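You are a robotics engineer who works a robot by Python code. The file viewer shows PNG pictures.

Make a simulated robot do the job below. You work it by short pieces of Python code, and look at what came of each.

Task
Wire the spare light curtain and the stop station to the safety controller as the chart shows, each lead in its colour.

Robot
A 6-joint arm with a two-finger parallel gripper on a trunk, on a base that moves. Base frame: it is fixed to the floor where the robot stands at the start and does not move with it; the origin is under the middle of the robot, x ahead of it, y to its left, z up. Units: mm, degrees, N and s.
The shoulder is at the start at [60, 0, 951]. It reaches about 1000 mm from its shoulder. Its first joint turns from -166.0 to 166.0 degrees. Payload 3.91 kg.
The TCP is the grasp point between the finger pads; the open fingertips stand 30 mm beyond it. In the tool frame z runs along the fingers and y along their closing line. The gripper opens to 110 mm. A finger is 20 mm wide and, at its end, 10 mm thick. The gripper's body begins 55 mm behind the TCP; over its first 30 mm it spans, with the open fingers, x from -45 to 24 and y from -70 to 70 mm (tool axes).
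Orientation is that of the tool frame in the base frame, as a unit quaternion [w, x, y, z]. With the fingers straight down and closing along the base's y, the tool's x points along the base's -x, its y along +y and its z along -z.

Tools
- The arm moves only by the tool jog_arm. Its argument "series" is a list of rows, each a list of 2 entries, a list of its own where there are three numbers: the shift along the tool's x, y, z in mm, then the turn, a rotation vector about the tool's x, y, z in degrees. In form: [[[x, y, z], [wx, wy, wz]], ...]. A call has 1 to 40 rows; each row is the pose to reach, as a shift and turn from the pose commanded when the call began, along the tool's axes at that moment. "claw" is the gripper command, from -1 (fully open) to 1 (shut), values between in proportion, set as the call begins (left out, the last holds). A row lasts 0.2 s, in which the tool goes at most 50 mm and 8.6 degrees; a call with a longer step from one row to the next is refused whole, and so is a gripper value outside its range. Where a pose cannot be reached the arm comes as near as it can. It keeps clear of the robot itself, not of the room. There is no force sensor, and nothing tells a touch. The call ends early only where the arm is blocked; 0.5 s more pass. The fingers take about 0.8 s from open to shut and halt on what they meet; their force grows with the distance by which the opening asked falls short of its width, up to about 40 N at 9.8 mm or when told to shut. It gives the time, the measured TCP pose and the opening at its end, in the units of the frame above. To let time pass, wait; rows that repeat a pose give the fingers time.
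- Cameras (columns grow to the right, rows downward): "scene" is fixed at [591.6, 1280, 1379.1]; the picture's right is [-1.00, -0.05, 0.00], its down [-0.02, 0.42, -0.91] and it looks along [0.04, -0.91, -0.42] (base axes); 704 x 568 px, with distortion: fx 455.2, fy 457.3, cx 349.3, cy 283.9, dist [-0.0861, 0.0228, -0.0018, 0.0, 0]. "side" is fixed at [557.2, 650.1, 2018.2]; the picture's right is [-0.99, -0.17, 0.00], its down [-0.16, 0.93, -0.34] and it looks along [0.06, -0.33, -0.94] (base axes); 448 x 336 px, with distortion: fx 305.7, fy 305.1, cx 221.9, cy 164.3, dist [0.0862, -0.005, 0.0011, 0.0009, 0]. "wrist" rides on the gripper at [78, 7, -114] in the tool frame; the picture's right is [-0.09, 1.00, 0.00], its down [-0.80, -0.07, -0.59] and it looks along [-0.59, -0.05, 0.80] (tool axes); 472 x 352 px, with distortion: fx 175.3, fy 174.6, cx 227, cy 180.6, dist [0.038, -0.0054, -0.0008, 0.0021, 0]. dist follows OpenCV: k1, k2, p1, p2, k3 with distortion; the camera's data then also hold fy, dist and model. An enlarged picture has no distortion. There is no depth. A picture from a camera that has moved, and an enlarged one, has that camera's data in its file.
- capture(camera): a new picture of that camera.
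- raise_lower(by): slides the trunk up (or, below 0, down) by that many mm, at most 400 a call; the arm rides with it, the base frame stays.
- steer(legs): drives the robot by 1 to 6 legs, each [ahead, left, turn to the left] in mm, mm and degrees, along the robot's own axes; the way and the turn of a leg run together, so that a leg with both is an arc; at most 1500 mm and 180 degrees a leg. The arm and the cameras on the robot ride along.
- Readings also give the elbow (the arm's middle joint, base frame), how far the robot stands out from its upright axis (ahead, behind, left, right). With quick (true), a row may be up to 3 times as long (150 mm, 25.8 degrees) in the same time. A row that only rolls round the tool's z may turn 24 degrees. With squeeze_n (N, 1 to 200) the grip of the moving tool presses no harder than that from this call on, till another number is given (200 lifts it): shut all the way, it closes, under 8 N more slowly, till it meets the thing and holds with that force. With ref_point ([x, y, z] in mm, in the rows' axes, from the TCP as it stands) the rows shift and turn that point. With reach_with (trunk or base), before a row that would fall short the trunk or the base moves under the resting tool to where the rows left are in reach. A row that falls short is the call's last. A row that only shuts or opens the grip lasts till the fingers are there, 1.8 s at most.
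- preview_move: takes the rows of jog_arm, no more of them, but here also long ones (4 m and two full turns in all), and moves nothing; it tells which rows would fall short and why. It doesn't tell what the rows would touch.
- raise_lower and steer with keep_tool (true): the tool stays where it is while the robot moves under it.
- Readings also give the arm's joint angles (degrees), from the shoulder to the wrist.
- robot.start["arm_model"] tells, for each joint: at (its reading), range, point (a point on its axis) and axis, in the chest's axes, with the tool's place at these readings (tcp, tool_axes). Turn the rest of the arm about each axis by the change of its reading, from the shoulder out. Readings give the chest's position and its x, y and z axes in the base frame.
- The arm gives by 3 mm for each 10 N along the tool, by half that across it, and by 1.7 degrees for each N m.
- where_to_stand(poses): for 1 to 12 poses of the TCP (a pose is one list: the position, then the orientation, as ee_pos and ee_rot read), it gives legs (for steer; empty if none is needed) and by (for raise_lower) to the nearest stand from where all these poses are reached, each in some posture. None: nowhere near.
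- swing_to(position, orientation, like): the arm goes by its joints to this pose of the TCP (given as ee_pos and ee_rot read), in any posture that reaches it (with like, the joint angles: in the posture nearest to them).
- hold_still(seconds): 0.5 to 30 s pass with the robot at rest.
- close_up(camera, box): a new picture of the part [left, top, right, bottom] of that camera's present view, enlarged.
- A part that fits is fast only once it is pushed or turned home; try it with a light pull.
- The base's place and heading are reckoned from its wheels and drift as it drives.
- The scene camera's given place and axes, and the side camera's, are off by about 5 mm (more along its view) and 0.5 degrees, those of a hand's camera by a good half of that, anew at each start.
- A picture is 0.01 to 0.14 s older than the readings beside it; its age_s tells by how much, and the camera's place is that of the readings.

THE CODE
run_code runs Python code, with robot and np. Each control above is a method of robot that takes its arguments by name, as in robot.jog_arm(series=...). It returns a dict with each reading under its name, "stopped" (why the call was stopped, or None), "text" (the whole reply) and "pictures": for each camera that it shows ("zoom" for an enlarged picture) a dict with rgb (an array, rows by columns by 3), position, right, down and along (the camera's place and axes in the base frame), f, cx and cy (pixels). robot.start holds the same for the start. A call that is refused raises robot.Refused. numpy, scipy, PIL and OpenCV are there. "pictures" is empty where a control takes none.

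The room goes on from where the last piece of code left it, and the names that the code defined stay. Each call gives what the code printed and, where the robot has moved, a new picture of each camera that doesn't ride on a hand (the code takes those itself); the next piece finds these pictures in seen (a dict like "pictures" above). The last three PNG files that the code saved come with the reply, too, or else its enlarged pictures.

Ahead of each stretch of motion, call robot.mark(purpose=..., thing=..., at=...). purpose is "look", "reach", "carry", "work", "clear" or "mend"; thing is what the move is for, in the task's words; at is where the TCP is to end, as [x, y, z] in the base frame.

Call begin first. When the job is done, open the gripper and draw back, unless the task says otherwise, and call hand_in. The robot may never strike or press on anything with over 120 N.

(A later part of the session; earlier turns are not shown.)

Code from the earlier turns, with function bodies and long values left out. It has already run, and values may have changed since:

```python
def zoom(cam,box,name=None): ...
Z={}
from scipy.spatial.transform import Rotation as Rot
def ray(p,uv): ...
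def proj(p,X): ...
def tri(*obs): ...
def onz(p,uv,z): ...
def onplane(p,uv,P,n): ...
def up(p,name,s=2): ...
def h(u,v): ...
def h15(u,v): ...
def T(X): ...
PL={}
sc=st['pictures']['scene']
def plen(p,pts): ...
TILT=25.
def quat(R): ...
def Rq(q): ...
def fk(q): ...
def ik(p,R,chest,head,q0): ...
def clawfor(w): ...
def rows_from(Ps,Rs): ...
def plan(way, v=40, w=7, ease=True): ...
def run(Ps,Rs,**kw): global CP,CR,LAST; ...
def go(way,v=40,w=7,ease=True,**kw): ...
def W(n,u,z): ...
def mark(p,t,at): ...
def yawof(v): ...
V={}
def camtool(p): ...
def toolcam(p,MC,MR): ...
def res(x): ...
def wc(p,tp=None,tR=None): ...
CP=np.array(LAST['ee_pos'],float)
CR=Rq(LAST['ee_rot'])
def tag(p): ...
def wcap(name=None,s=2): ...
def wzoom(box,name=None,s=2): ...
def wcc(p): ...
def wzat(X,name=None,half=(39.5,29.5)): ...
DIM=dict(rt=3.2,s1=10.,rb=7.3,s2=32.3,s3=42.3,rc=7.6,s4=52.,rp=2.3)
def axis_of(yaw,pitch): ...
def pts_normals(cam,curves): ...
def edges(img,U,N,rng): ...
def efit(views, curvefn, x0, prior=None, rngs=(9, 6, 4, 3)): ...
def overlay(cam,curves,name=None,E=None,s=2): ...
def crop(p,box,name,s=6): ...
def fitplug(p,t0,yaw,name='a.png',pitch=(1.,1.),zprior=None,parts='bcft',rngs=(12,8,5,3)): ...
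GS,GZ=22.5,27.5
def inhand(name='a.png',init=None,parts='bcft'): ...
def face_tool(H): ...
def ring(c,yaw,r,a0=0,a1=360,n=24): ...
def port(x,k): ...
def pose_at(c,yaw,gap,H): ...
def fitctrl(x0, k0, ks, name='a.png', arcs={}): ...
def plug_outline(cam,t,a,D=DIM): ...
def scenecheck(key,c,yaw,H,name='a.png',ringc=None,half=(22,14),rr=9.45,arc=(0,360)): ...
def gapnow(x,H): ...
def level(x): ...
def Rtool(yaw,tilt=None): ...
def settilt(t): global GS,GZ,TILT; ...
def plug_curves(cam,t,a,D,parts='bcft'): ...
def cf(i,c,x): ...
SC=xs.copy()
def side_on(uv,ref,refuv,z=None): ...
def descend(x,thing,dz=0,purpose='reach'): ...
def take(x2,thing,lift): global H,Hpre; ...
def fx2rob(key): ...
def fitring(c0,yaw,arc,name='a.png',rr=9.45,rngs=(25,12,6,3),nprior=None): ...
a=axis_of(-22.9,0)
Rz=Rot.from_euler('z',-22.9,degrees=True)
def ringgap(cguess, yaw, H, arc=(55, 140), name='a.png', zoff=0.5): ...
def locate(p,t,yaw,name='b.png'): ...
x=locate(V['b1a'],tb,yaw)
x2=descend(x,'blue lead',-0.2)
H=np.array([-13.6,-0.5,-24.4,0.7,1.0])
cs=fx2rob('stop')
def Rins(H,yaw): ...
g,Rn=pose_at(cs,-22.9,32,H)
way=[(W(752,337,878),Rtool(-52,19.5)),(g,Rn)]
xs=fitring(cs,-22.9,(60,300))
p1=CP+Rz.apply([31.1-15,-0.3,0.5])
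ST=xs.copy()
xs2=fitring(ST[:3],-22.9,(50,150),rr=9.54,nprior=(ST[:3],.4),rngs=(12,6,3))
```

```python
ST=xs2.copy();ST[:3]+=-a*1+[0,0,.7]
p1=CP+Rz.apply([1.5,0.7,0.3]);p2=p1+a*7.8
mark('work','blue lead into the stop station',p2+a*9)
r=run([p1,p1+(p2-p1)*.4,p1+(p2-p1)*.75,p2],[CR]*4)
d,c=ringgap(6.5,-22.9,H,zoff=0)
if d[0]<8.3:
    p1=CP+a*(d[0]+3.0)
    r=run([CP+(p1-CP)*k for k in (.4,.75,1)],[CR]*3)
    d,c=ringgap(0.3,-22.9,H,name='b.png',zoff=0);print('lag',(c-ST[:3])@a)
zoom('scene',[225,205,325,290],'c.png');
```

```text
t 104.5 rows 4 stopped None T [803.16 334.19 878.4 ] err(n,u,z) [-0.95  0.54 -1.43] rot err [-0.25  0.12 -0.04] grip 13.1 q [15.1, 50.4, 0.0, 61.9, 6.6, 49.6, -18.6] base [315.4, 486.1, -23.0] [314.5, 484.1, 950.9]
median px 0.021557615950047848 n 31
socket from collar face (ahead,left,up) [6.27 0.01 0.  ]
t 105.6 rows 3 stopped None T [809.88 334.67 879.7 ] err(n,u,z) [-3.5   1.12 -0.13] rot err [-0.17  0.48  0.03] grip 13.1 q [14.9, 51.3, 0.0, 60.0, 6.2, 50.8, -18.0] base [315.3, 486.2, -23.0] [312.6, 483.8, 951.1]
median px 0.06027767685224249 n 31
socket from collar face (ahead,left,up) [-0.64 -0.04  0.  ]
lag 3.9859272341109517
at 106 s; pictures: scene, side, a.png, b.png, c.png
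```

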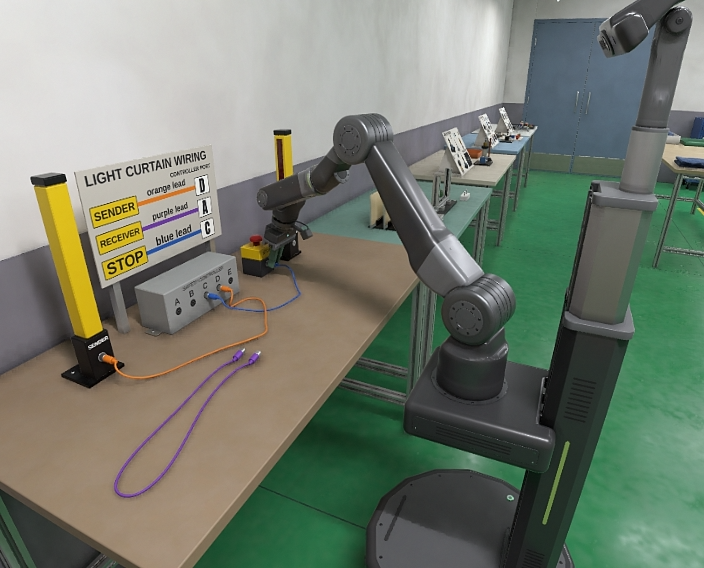

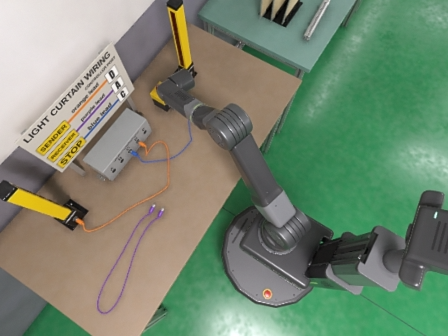

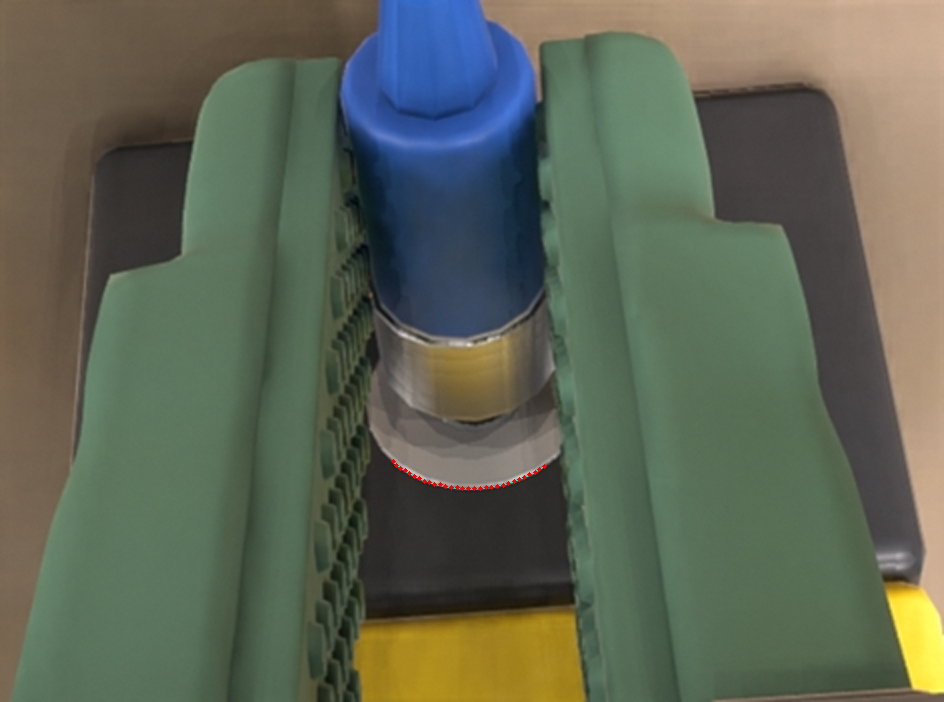

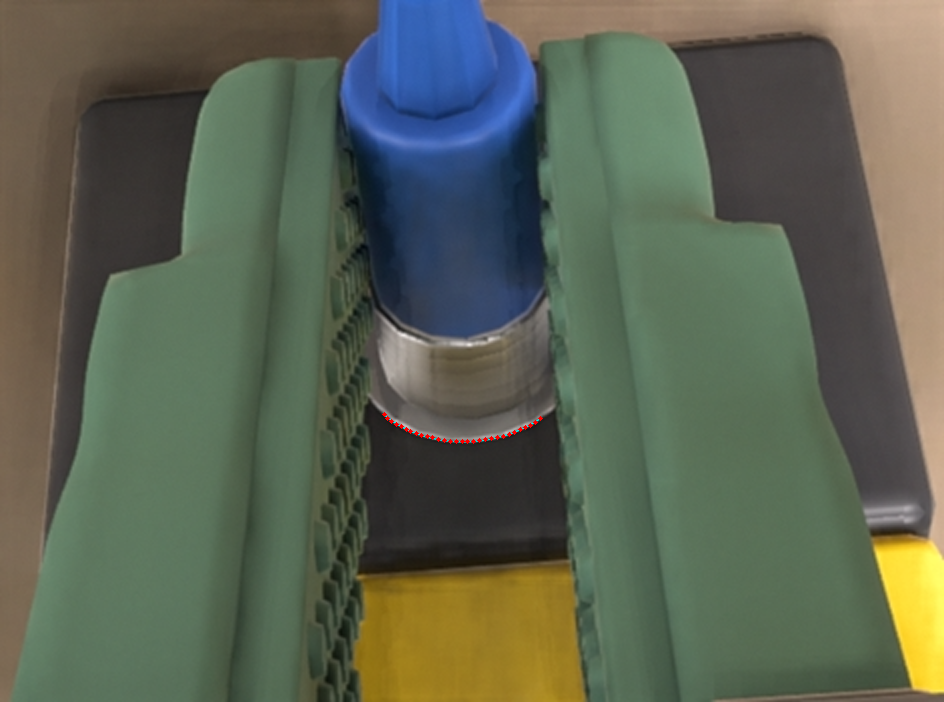

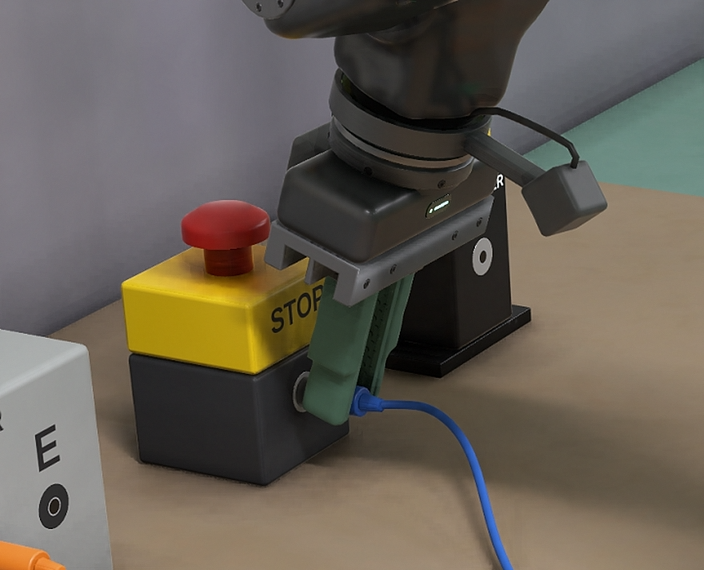

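```python
p1=CP-a*6.4
mark('work','blue lead in the stop station: light pull',p1)
r=run([CP+(p1-CP)*k for k in (.5,.85,1)],[CR]*3)
d,c=ringgap(-0.5,-22.9,H,name='b.png',zoff=0);print('lag',(c-ST[:3])@a)
Z['d21']=zoom('side',[120,185,194,241]);up(Z['d21'],'a.png')
Z['s21']=zoom('scene',[205,330,285,395]);up(Z['s21'],'c.png',1.5)
```

```text
t 106.3 rows 3 stopped None T [809.43 334.71 879.3 ] err(n,u,z) [ 2.45  1.09 -0.53] rot err [-0.21 -0.23 -0.05] grip 13.1 q [15.0, 50.8, 0.0, 61.1, 6.5, 49.4, -18.4] base [315.7, 486.0, -23.0] [315.1, 482.8, 951.1]
median px 0.023656527354293844 n 31
socket from collar face (ahead,left,up) [-0.42 -0.03  0.  ]
lag -2.1916841987127595
at 106 s; pictures: scene, side, b.png, a.png, c.png
```

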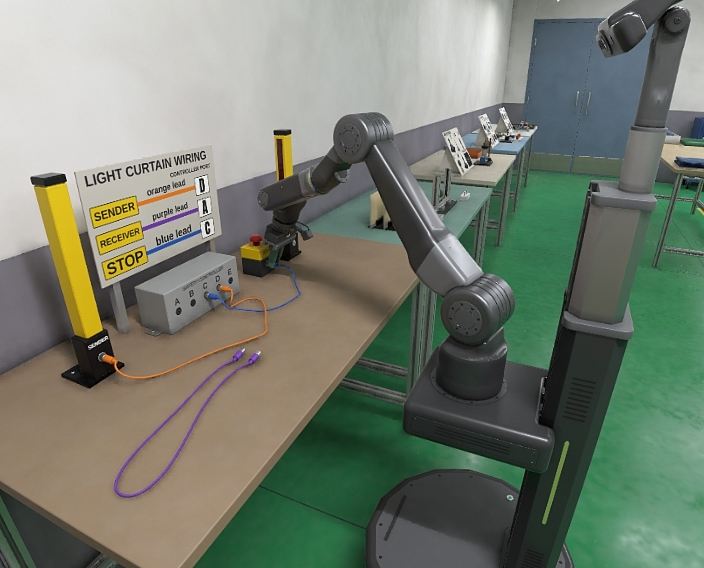

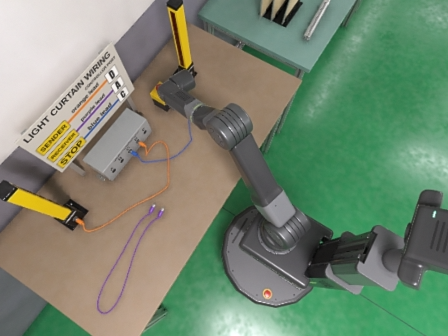

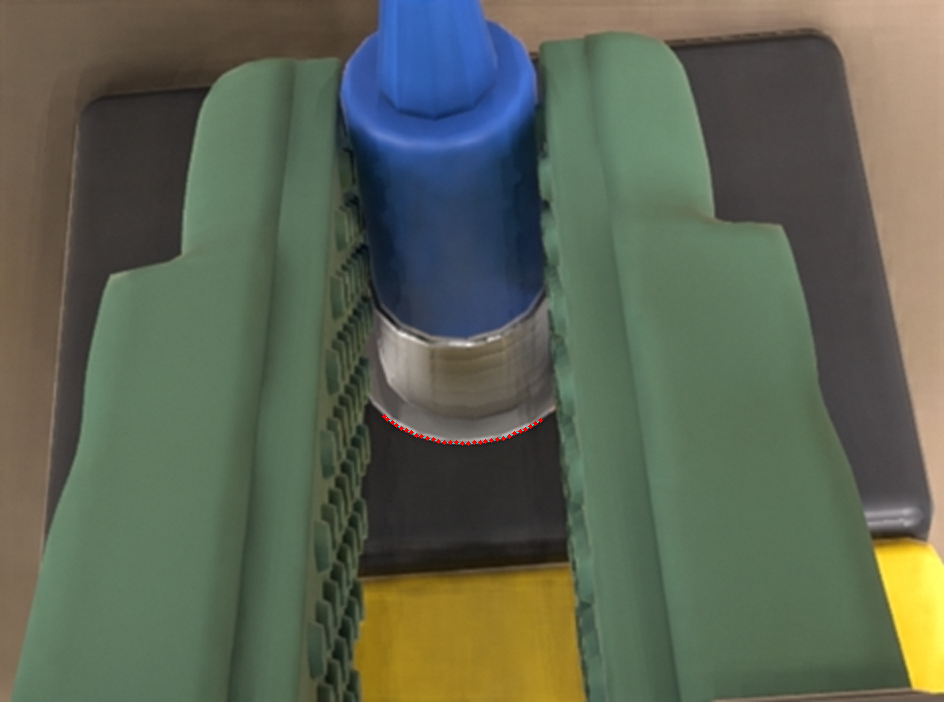

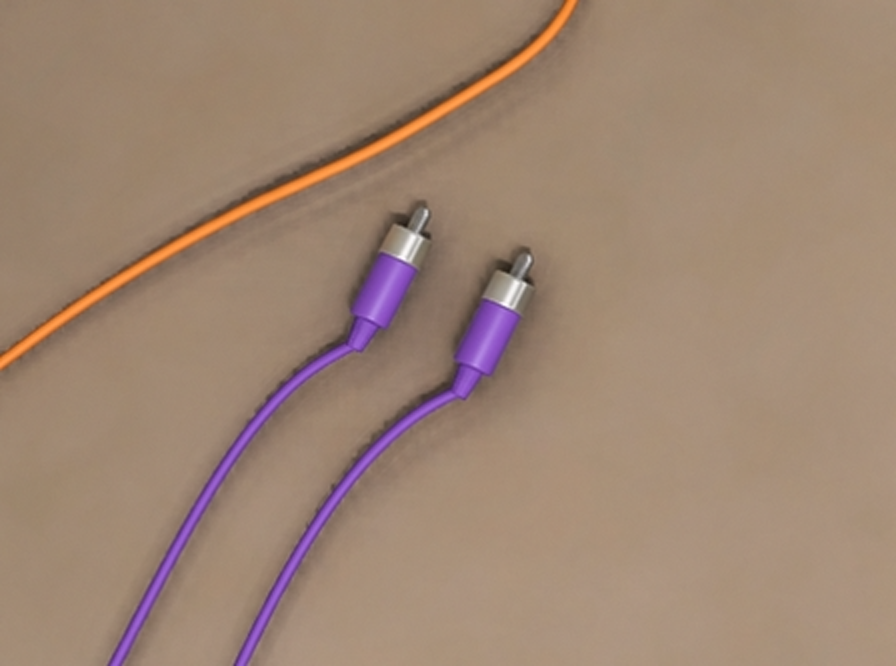

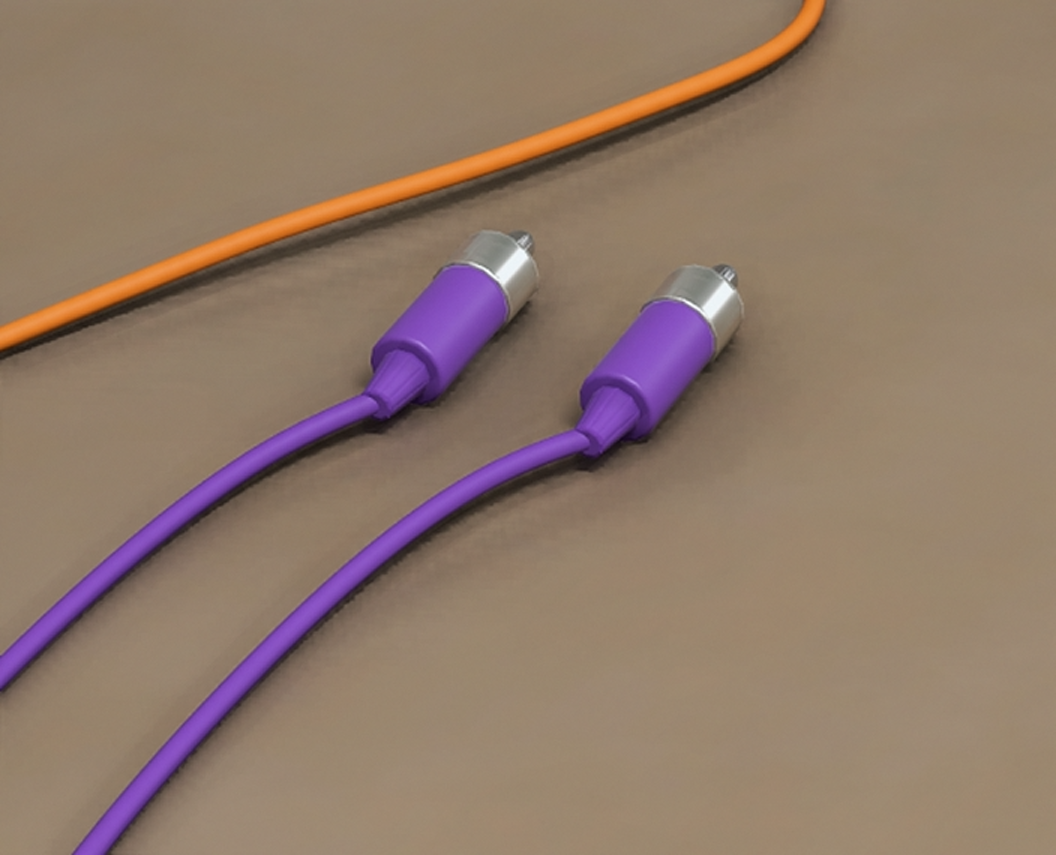

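```python
mark('clear','blue lead in the stop station',CP+a*2)
r=run([CP+a*2],[CR],claw=clawfor(29))
settilt(18)
t,f=PL['pu1'];yaw=yawof(f-t)-.8;tb=t+W(2,0,0);tb[2]=827;R1=Rtool(yaw);g=tb+axis_of(yaw,1)*GS-R1[:,2]*GZ+[0,0,26]
mark('reach','purple lead',g)
way=[(CP+[0,0,32]-a*16,CR),(W(725,440,955),Rtool(-42)),(W(655,660,950),Rtool(-82)),(g+W(0,-10,28),Rtool(yaw+4)),(g,R1)]
r=go(way,v=42,w=8)
V['p1a']=wzat(tb+axis_of(yaw,0)*20,None)
x=locate(V['p1a'],tb,yaw)
wcap('a.png')
zoom('scene',[190,225,310,320],'c.png');
```

```text
t 107.1 rows 1 stopped None T [807.92 336.03 879.3 ] err(n,u,z) [-1.07  2.43 -0.53] rot err [ 0.04  0.06 -0.34] grip 29.2 q [14.8, 51.0, 0.0, 60.9, 6.1, 49.8, -18.3] base [315.4, 486.2, -23.0] [315.6, 484.4, 950.9]
GZ 25.888961392661194
t 111.2 rows 15 stopped None T [631.68 765.69 877.2 ] err(n,u,z) [-1.64  1.22 -0.79] rot err [-0.25 -0.33 -0.25] grip 29.2 q [-37.6, 41.4, 0.0, 84.9, -18.2, 63.4, 127.2] base [315.4, 486.1, -23.0] [314.4, 486.0, 951.0]
median px 0.02416271608036685 n 41
median px 0.01904896682538458 n 67
median px 0.11941540885193097 n 80
[ 883.89  480.77  830.03 -105.21    0.87] [635.33 780.23 830.03]
at 111 s; pictures: scene, side, b.png, a.png, c.png
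```

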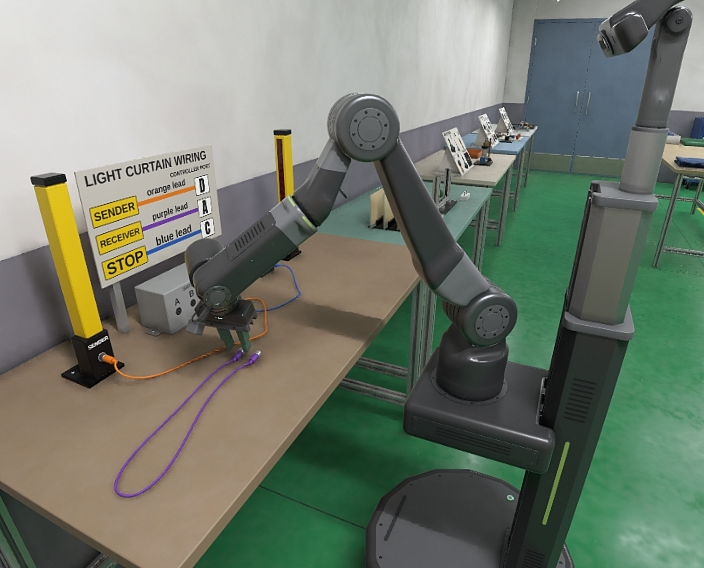

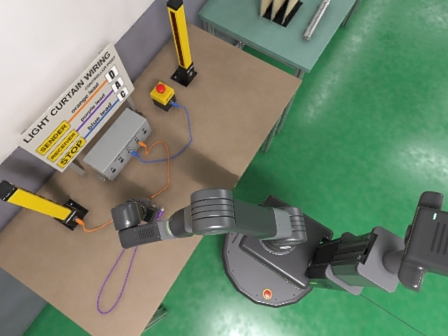

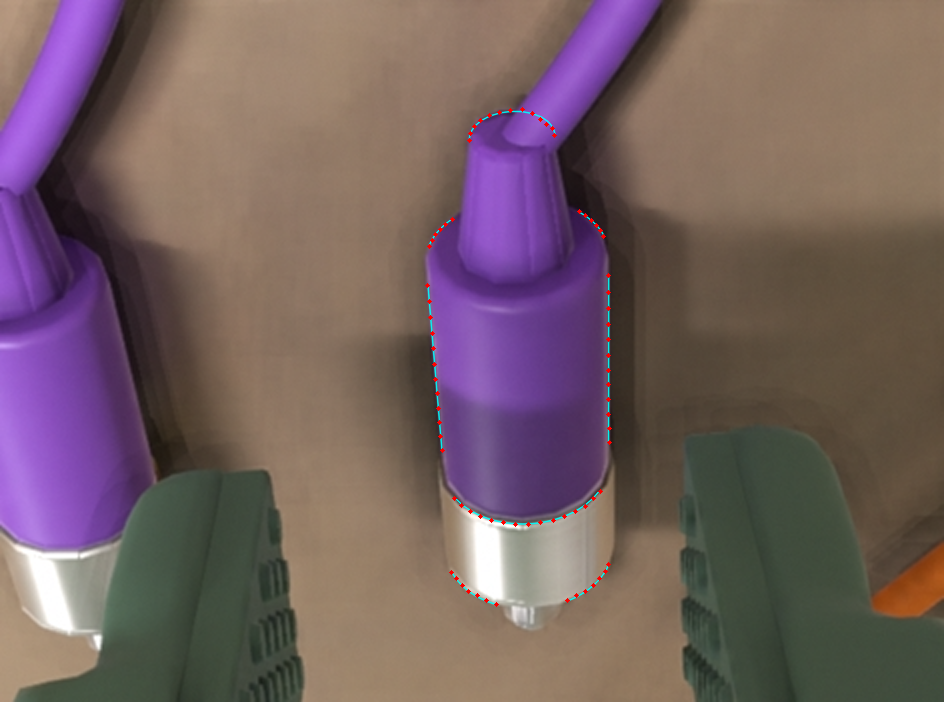

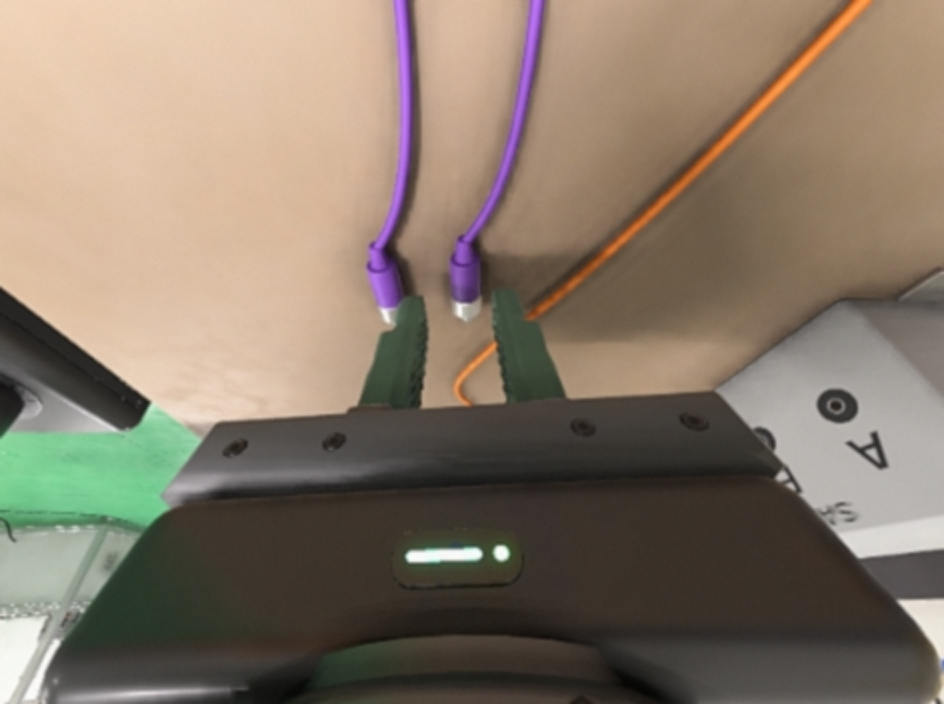

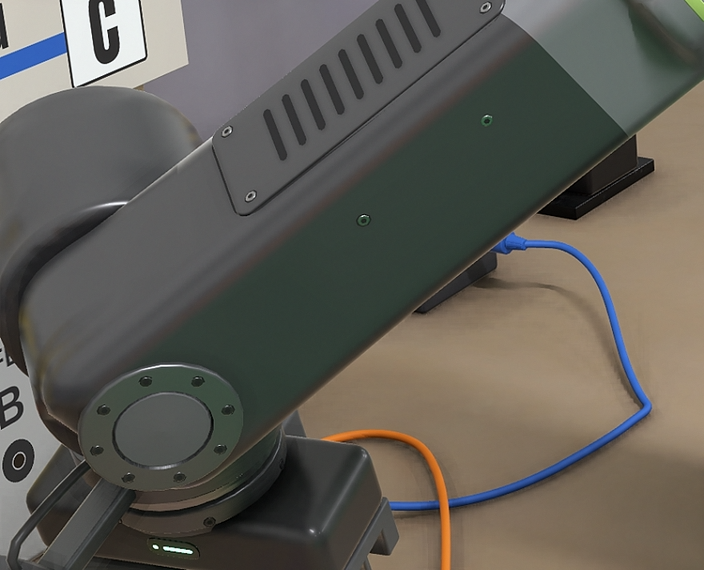

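```python
x[:3]+=axis_of(x[3],0)*.7+[0,0,-.7]
x2=descend(x,'purple lead',-0.3)
take(x2,'purple lead to port A',W(8,0,28))
```

```text
t 112.6 rows 5 stopped None T [636.11 767.29 852.3 ] err(n,u,z) [-0.95  0.95 -1.67] rot err [ 0.08  0.01 -0.42] grip 29.2 q [-37.2, 44.2, 0.0, 84.1, -17.7, 62.0, 128.7] base [315.4, 486.1, -23.0] [314.5, 486.1, 951.0]
median px 0.2776588353799174 n 67
median px 0.23471112200174776 n 80
[ 882.51  480.46  828.38 -105.25    1.15] grasp point in tool [ 0.2  -1.27 26.39] level [-13.33  -1.25 -25.59  -0.04   1.15]
t 113.4 rows 1 stopped None T [636.53 768.11 852.1 ] err(n,u,z) [-0.53  1.77 -1.87] rot err [ 0.08  0.01 -0.42] grip 12.5 q [-37.3, 44.3, 0.0, 83.9, -17.7, 62.1, 128.7] base [315.4, 486.1, -23.0] [314.5, 486.1, 951.0]
t 114.4 rows 3 stopped None T [643.32 768.41 880.4 ] err(n,u,z) [-1.74  2.07 -1.57] rot err [ 0.08  0.01 -0.42] grip 12.5 q [-36.9, 42.4, 0.0, 81.5, -17.1, 66.1, 126.9] base [315.4, 486.1, -23.0] [314.4, 486.0, 951.0]
median px 0.4362890160991231 n 79
in hand (level tool frame): tail [-11.52   0.2  -27.35] yaw,pitch [-0.95  2.7 ] collar face [ 30.33  -0.49 -25.38]
at 115 s; pictures: scene, side, a.png, b.png
```

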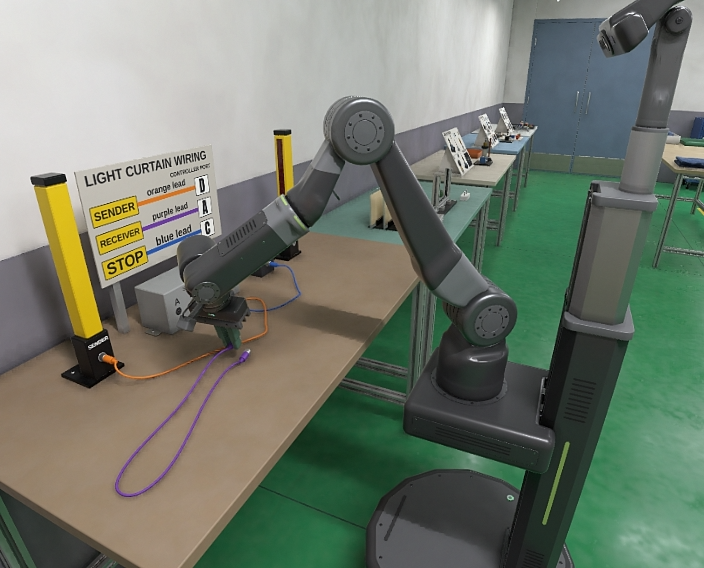

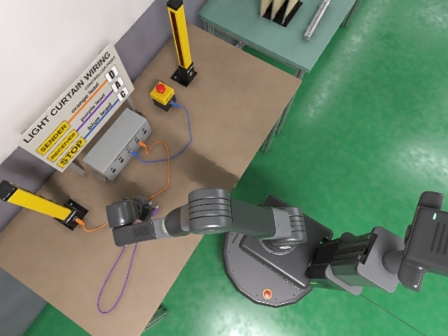

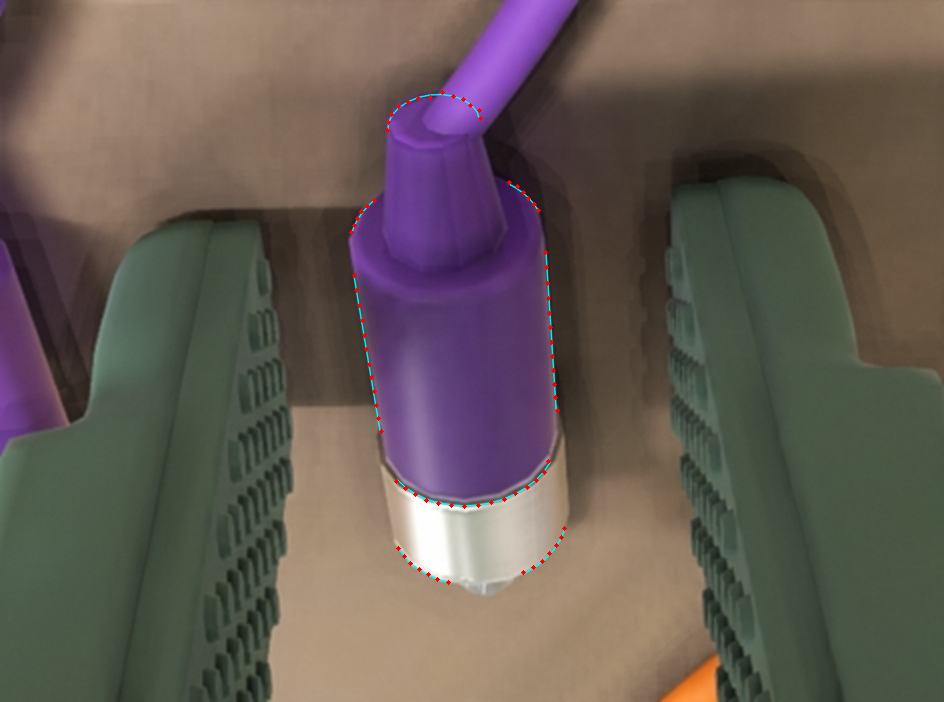

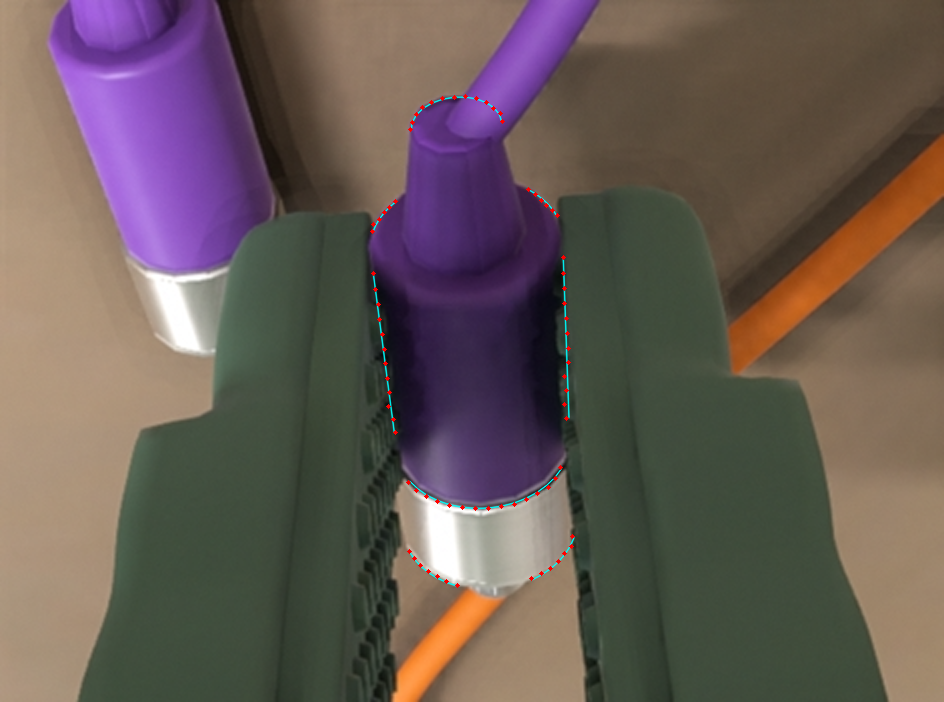

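```python
H=np.array([-13.3,0.15,-25.3,-0.6,1.15])
SA=SC.copy();SA[:3]=port(SC,2)
g,Rn=pose_at(SA[:3],-23.0,16,H);print(T(g))
mark('carry','purple lead to port A',g)
way=[(W(690,738,897),Rtool(-70)),(g-a*40+W(0,2,2),Rtool(-30,TILT-1)),(g,Rn)]
r=go(way,v=24,w=7.5)
wcap('b.png')
xs=fitctrl(SA,0,[0,-1],arcs={0:(50,130)});print(xs,T(xs[:3]));gapnow(xs,H)
scenecheck('A',xs[:3],xs[3],H,name='c.png',arc=(-100,100))
```

```text
[798.09 713.31 896.12]
t 117.9 rows 14 stopped None T [797.18 714.79 895.8 ] err(n,u,z) [-0.91  1.48 -0.32] rot err [ 0.01 -0.4  -0.31] grip 12.5 q [-21.7, 46.4, 0.0, 68.9, -8.1, 48.8, 25.5] base [315.4, 486.1, -23.0] [314.7, 485.6, 951.0]
median px 0.03177346138734195 n 49
[1048.4   340.69  869.36  -23.19    0.25] [840.69 713.06 869.36]
socket from collar face (ahead,left,up) [14.5   0.47 -1.73]
median px 0.03765378628058546 n 24
at 119 s; pictures: scene, side, b.png, a.png, c.png
```

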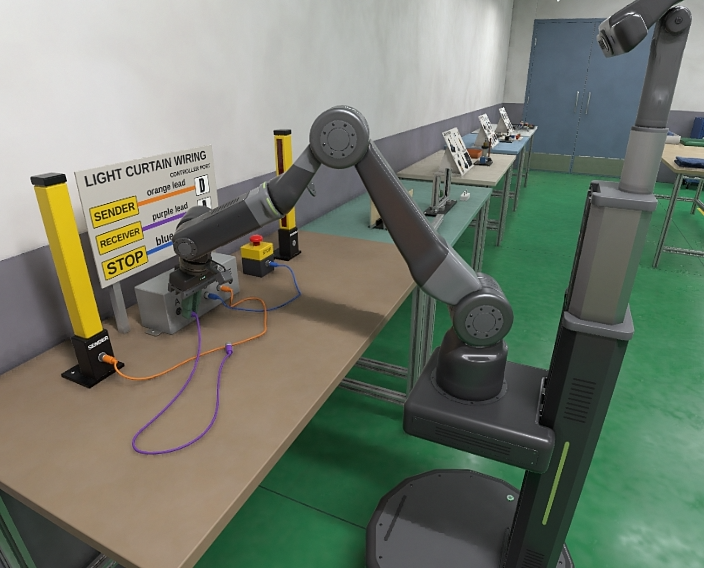

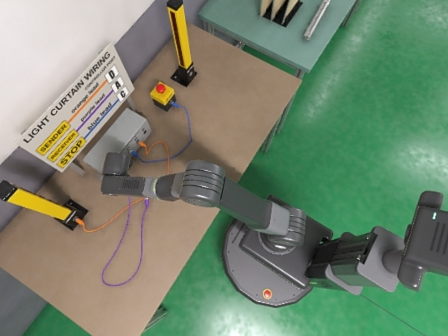

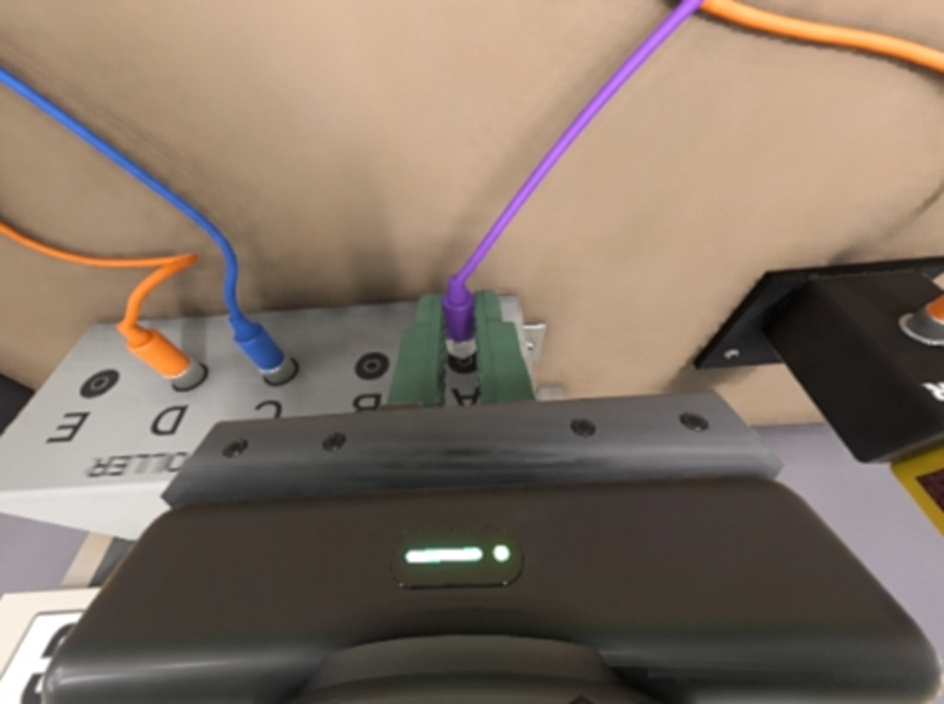

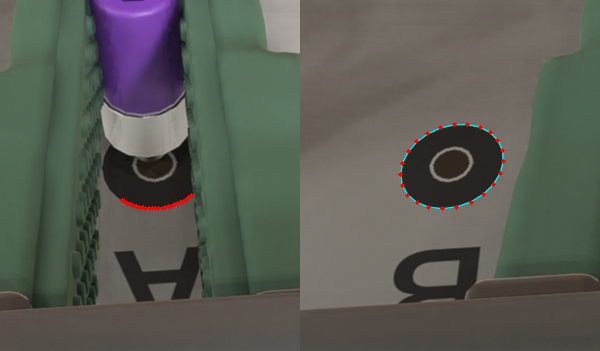

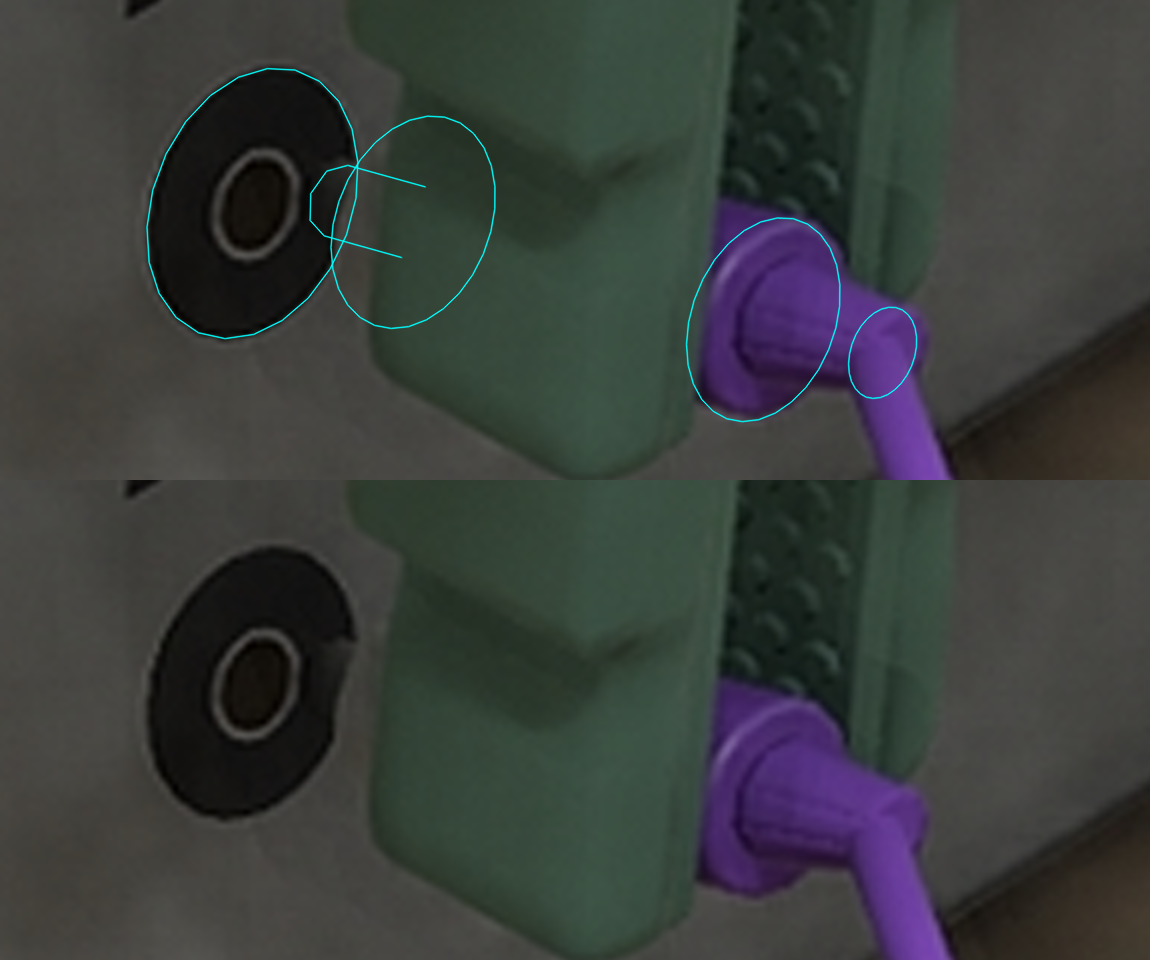

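```python
SA=xs.copy();a=axis_of(-23.05,0);Rz=Rot.from_euler('z',-23.05,degrees=True)
p1=CP+Rz.apply([1,0.5,-1.9]);p2=p1+a*8.8
mark('work','purple lead into port A',p2+a*9)
r=run([p1,p1+(p2-p1)*.35,p1+(p2-p1)*.72,p2],[CR]*4)
d,c=ringgap(6.5,-23.05,H,zoff=0)
if d[0]<8.3:
    p1=CP+a*(d[0]+3.2)
    r=run([CP+(p1-CP)*k for k in (.4,.75,1)],[CR]*3)
    d,c=ringgap(0.3,-23.05,H,name='b.png',zoff=0);print('lag',(c-SA[:3])@a)
```

```text
t 119.9 rows 4 stopped None T [803.64 714.84 894.4 ] err(n,u,z) [-4.25  1.17  0.18] rot err [ 0.08 -0.07 -0.32] grip 12.4 q [-21.4, 47.5, 0.0, 67.0, -7.8, 49.8, 24.9] base [315.4, 486.2, -23.0] [314.3, 485.8, 951.0]
median px 0.014464264936639947 n 31
socket from collar face (ahead,left,up) [ 6.87 -0.04 -0.  ]
t 121.4 rows 3 stopped None T [812.57 715.48 894.2 ] err(n,u,z) [-5.39  1.93 -0.02] rot err [ 0.2   0.5  -0.25] grip 12.4 q [-21.2, 48.6, 0.0, 64.9, -7.5, 51.4, 24.4] base [315.3, 486.2, -23.0] [313.1, 484.9, 952.0]
median px 0.032308962273628734 n 31
socket from collar face (ahead,left,up) [-0.12  0.01  0.  ]
lag 5.238374474845921
at 121 s; pictures: scene, side, a.png, b.png
```

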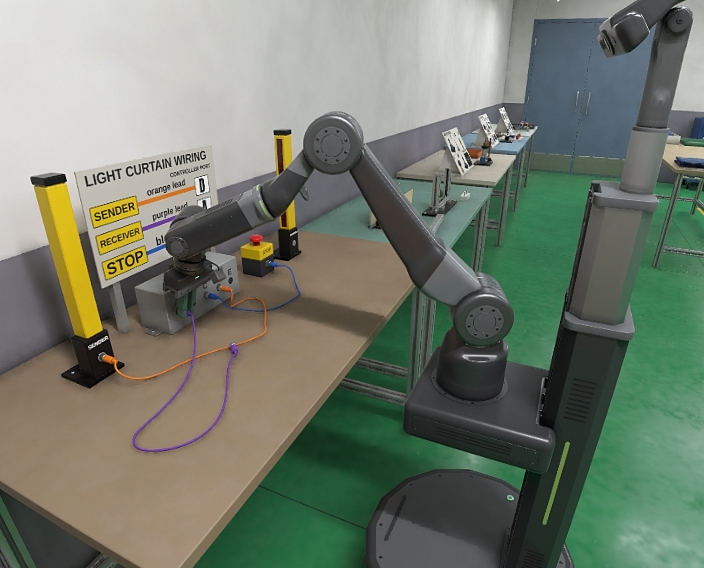

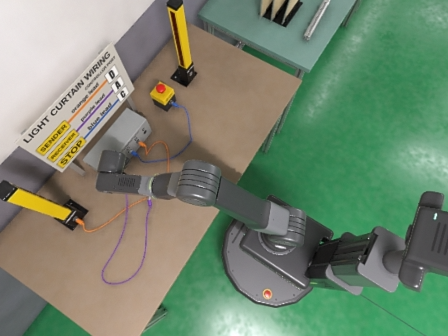

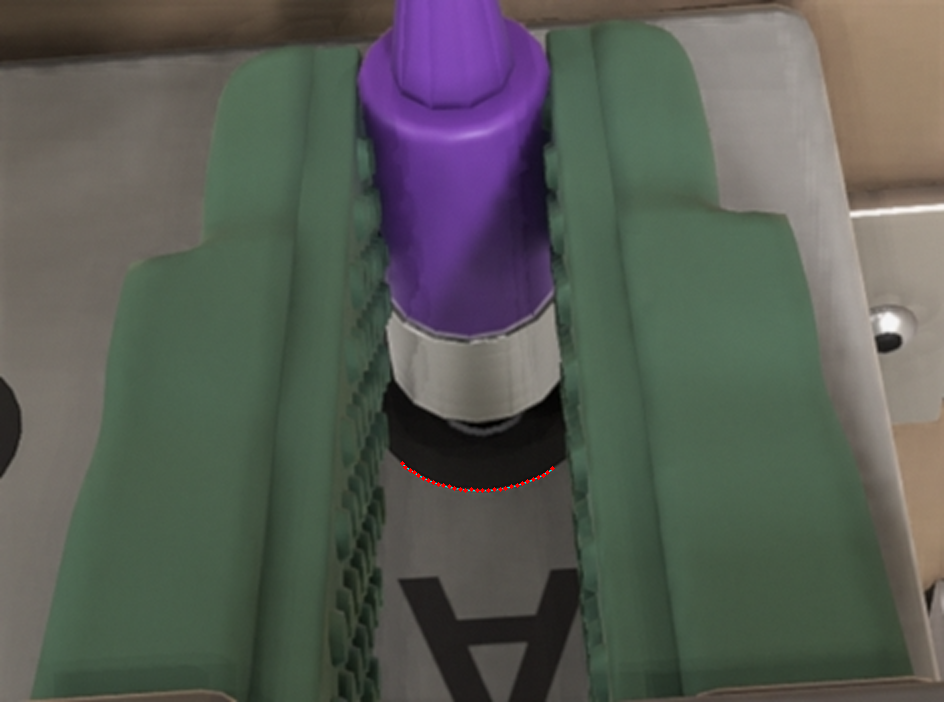

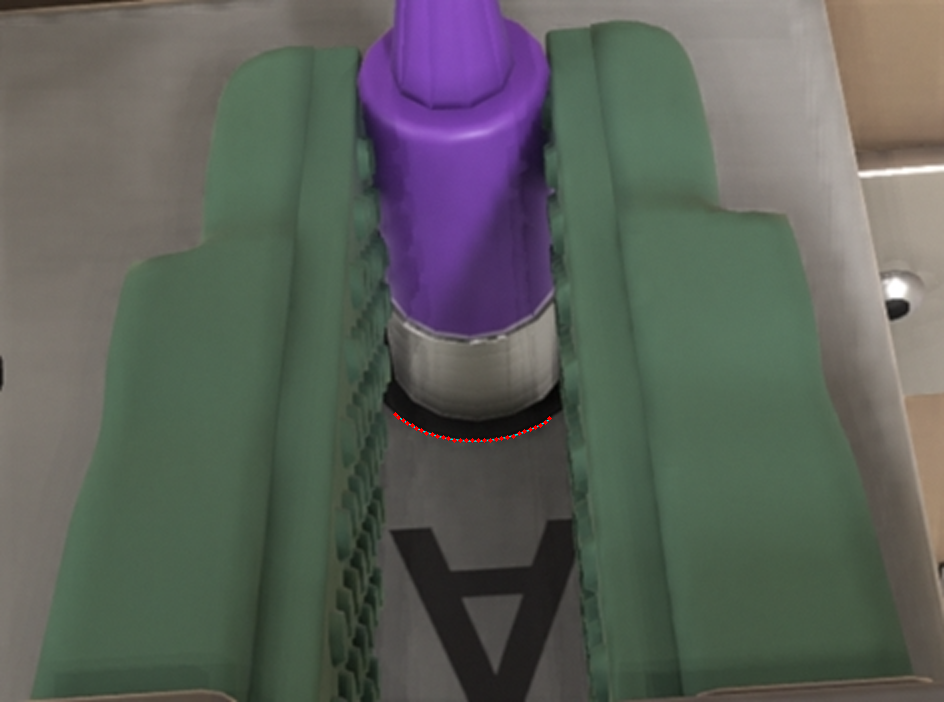

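```python
p1=CP-a*7.3
mark('work','purple lead in port A: light pull',p1)
r=run([CP+(p1-CP)*k for k in (.5,.85,1)],[CR]*3)
d,c=ringgap(0,-23.05,H,name='b.png',zoff=0);print('lag',(c-SA[:3])@a)
Z['d22']=zoom('side',[113,178,187,234]);up(Z['d22'],'a.png')
Z['s22']=zoom('scene',[195,320,275,385]);up(Z['s22'],'c.png',1.5)
```

```text
t 122.1 rows 3 stopped None T [812.1  715.29 893.8 ] err(n,u,z) [ 1.44  1.65 -0.42] rot err [ 0.01 -0.4  -0.31] grip 12.4 q [-21.3, 48.0, 0.0, 66.0, -7.9, 50.0, 24.7] base [315.6, 486.1, -23.0] [315.7, 484.5, 952.0]
median px 0.021786776285634628 n 31
socket from collar face (ahead,left,up) [ 0.16  0.04 -0.  ]
lag -1.7768307393477314
at 122 s; pictures: scene, side, b.png, a.png, c.png
```

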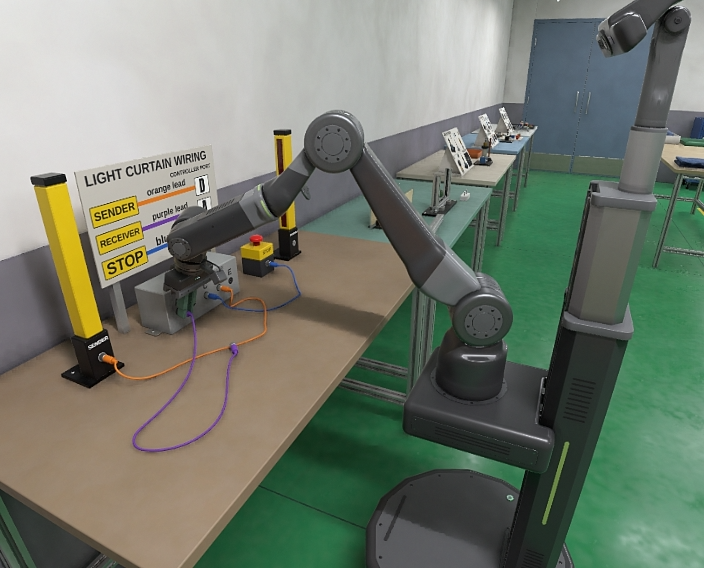

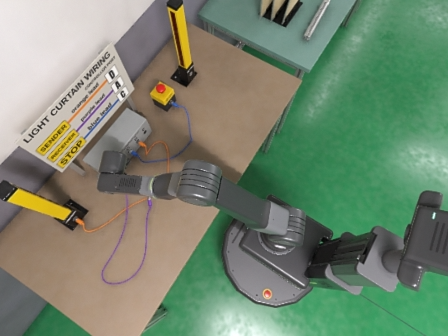

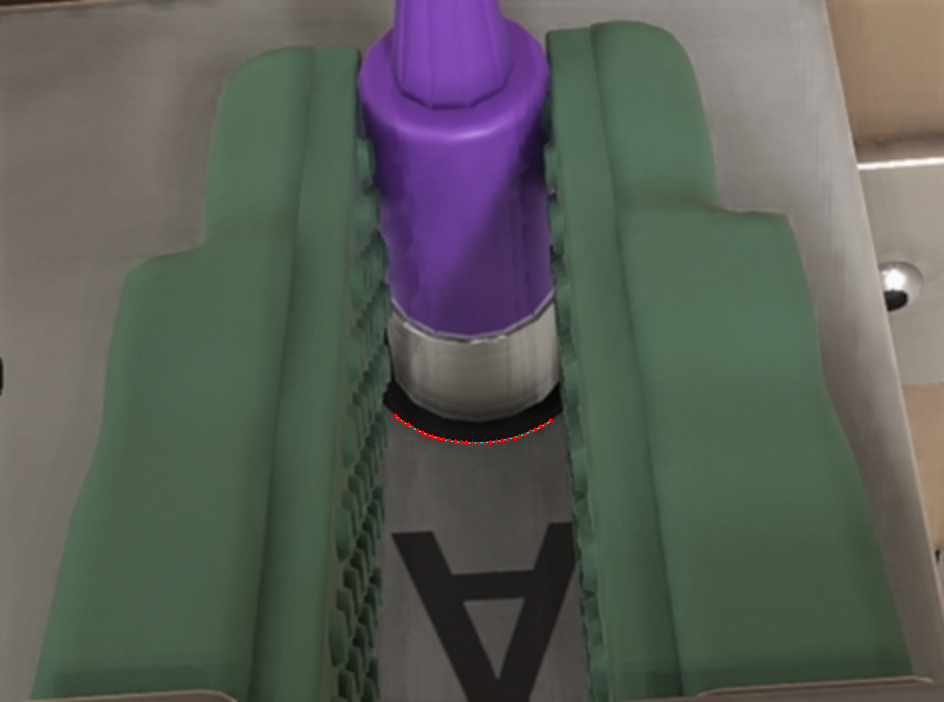

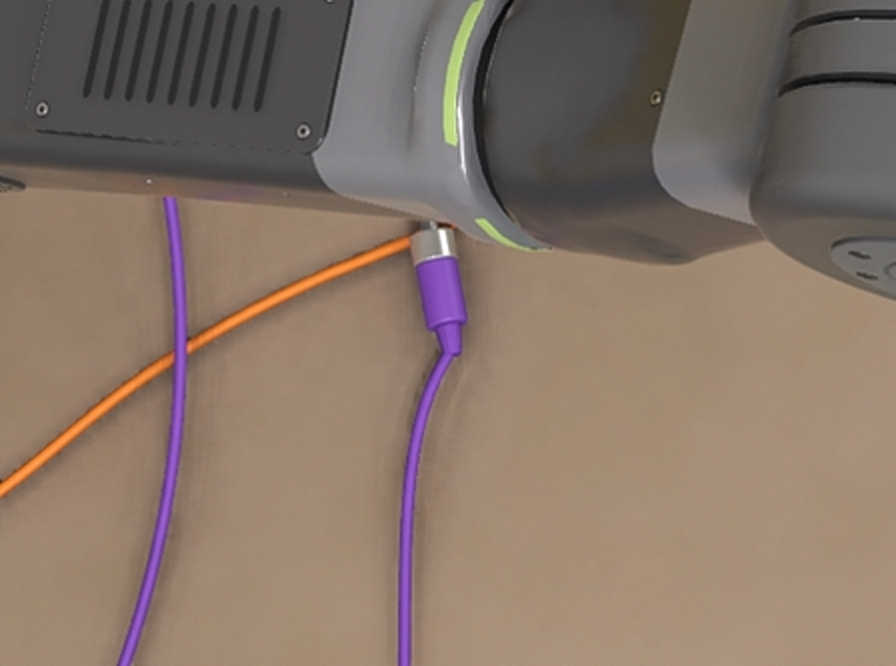

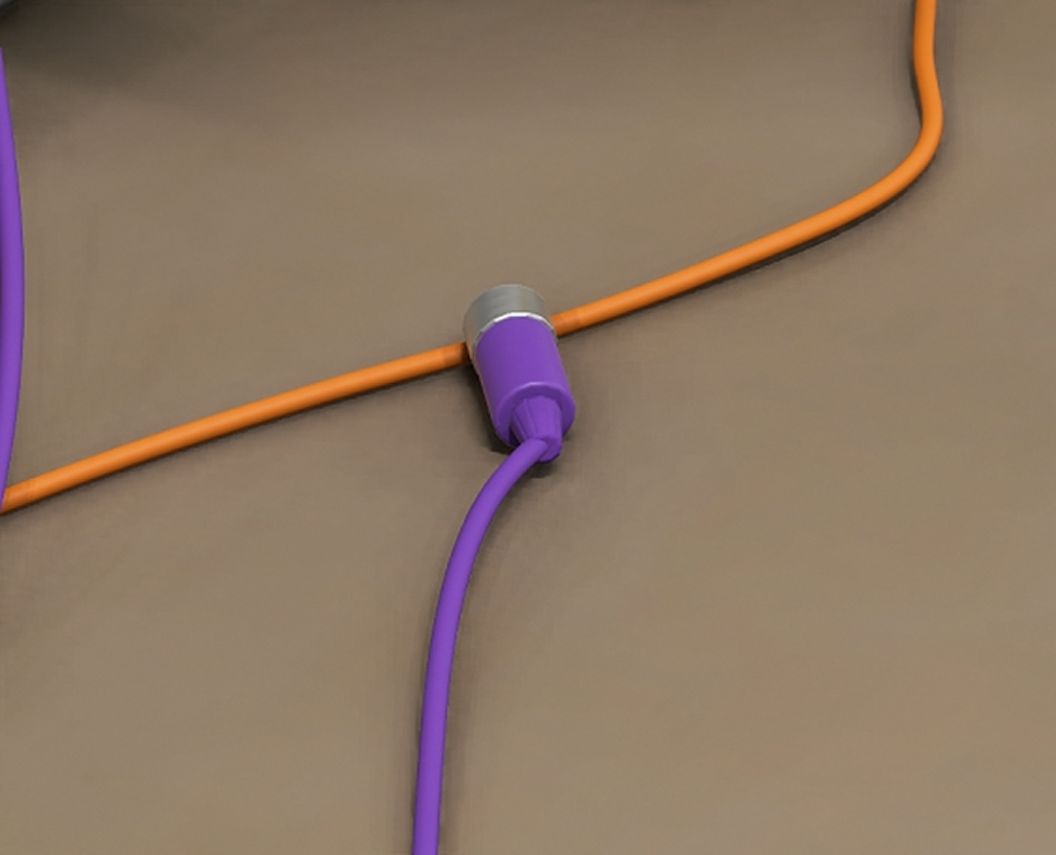

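```python
tb,e=tri((Z['s22'],h15(543,447)),(Z['d22'],h(452,352)));print(tb,T(tb),e)
views=[Z['s22'],Z['d22']]
def cf(i,c,x):
    o=np.zeros(3) if i==1 else sc['right']*x[5]+sc['down']*x[6]
    return plug_curves(c,x[:3]+o,axis_of(x[3],x[4]),DIM,'bcfr')
t0=onz(Z['d22'],h(452,352),tb[2]);o_,d_=ray(Z['s22'],h15(543,447));ee=o_+d_*((t0-o_)@d_)-t0
f0=onz(Z['d22'],h(432,228),tb[2]+8)
xq,ob=efit(views,cf,[*t0,yawof(f0-t0),7,ee@sc['right'],ee@sc['down']],prior=lambda x:np.r_[(x[2]-tb[2])/.1],rngs=(6,4,3,2));print(xq)
overlay(views[0],cf(0,views[0],xq),'a.png',ob[0][0]);overlay(views[1],cf(1,views[1],xq),'b.png',ob[1][0]);
```

```text
[878.79 454.39 823.03] [640.62 753.89 823.03] [3.75, 3.75]
median px 0.31261084428408936 n 131
[874.99 454.64 823.03 -66.69   0.33  -7.91  -0.99]
at 122 s; pictures: a.png, b.png
```

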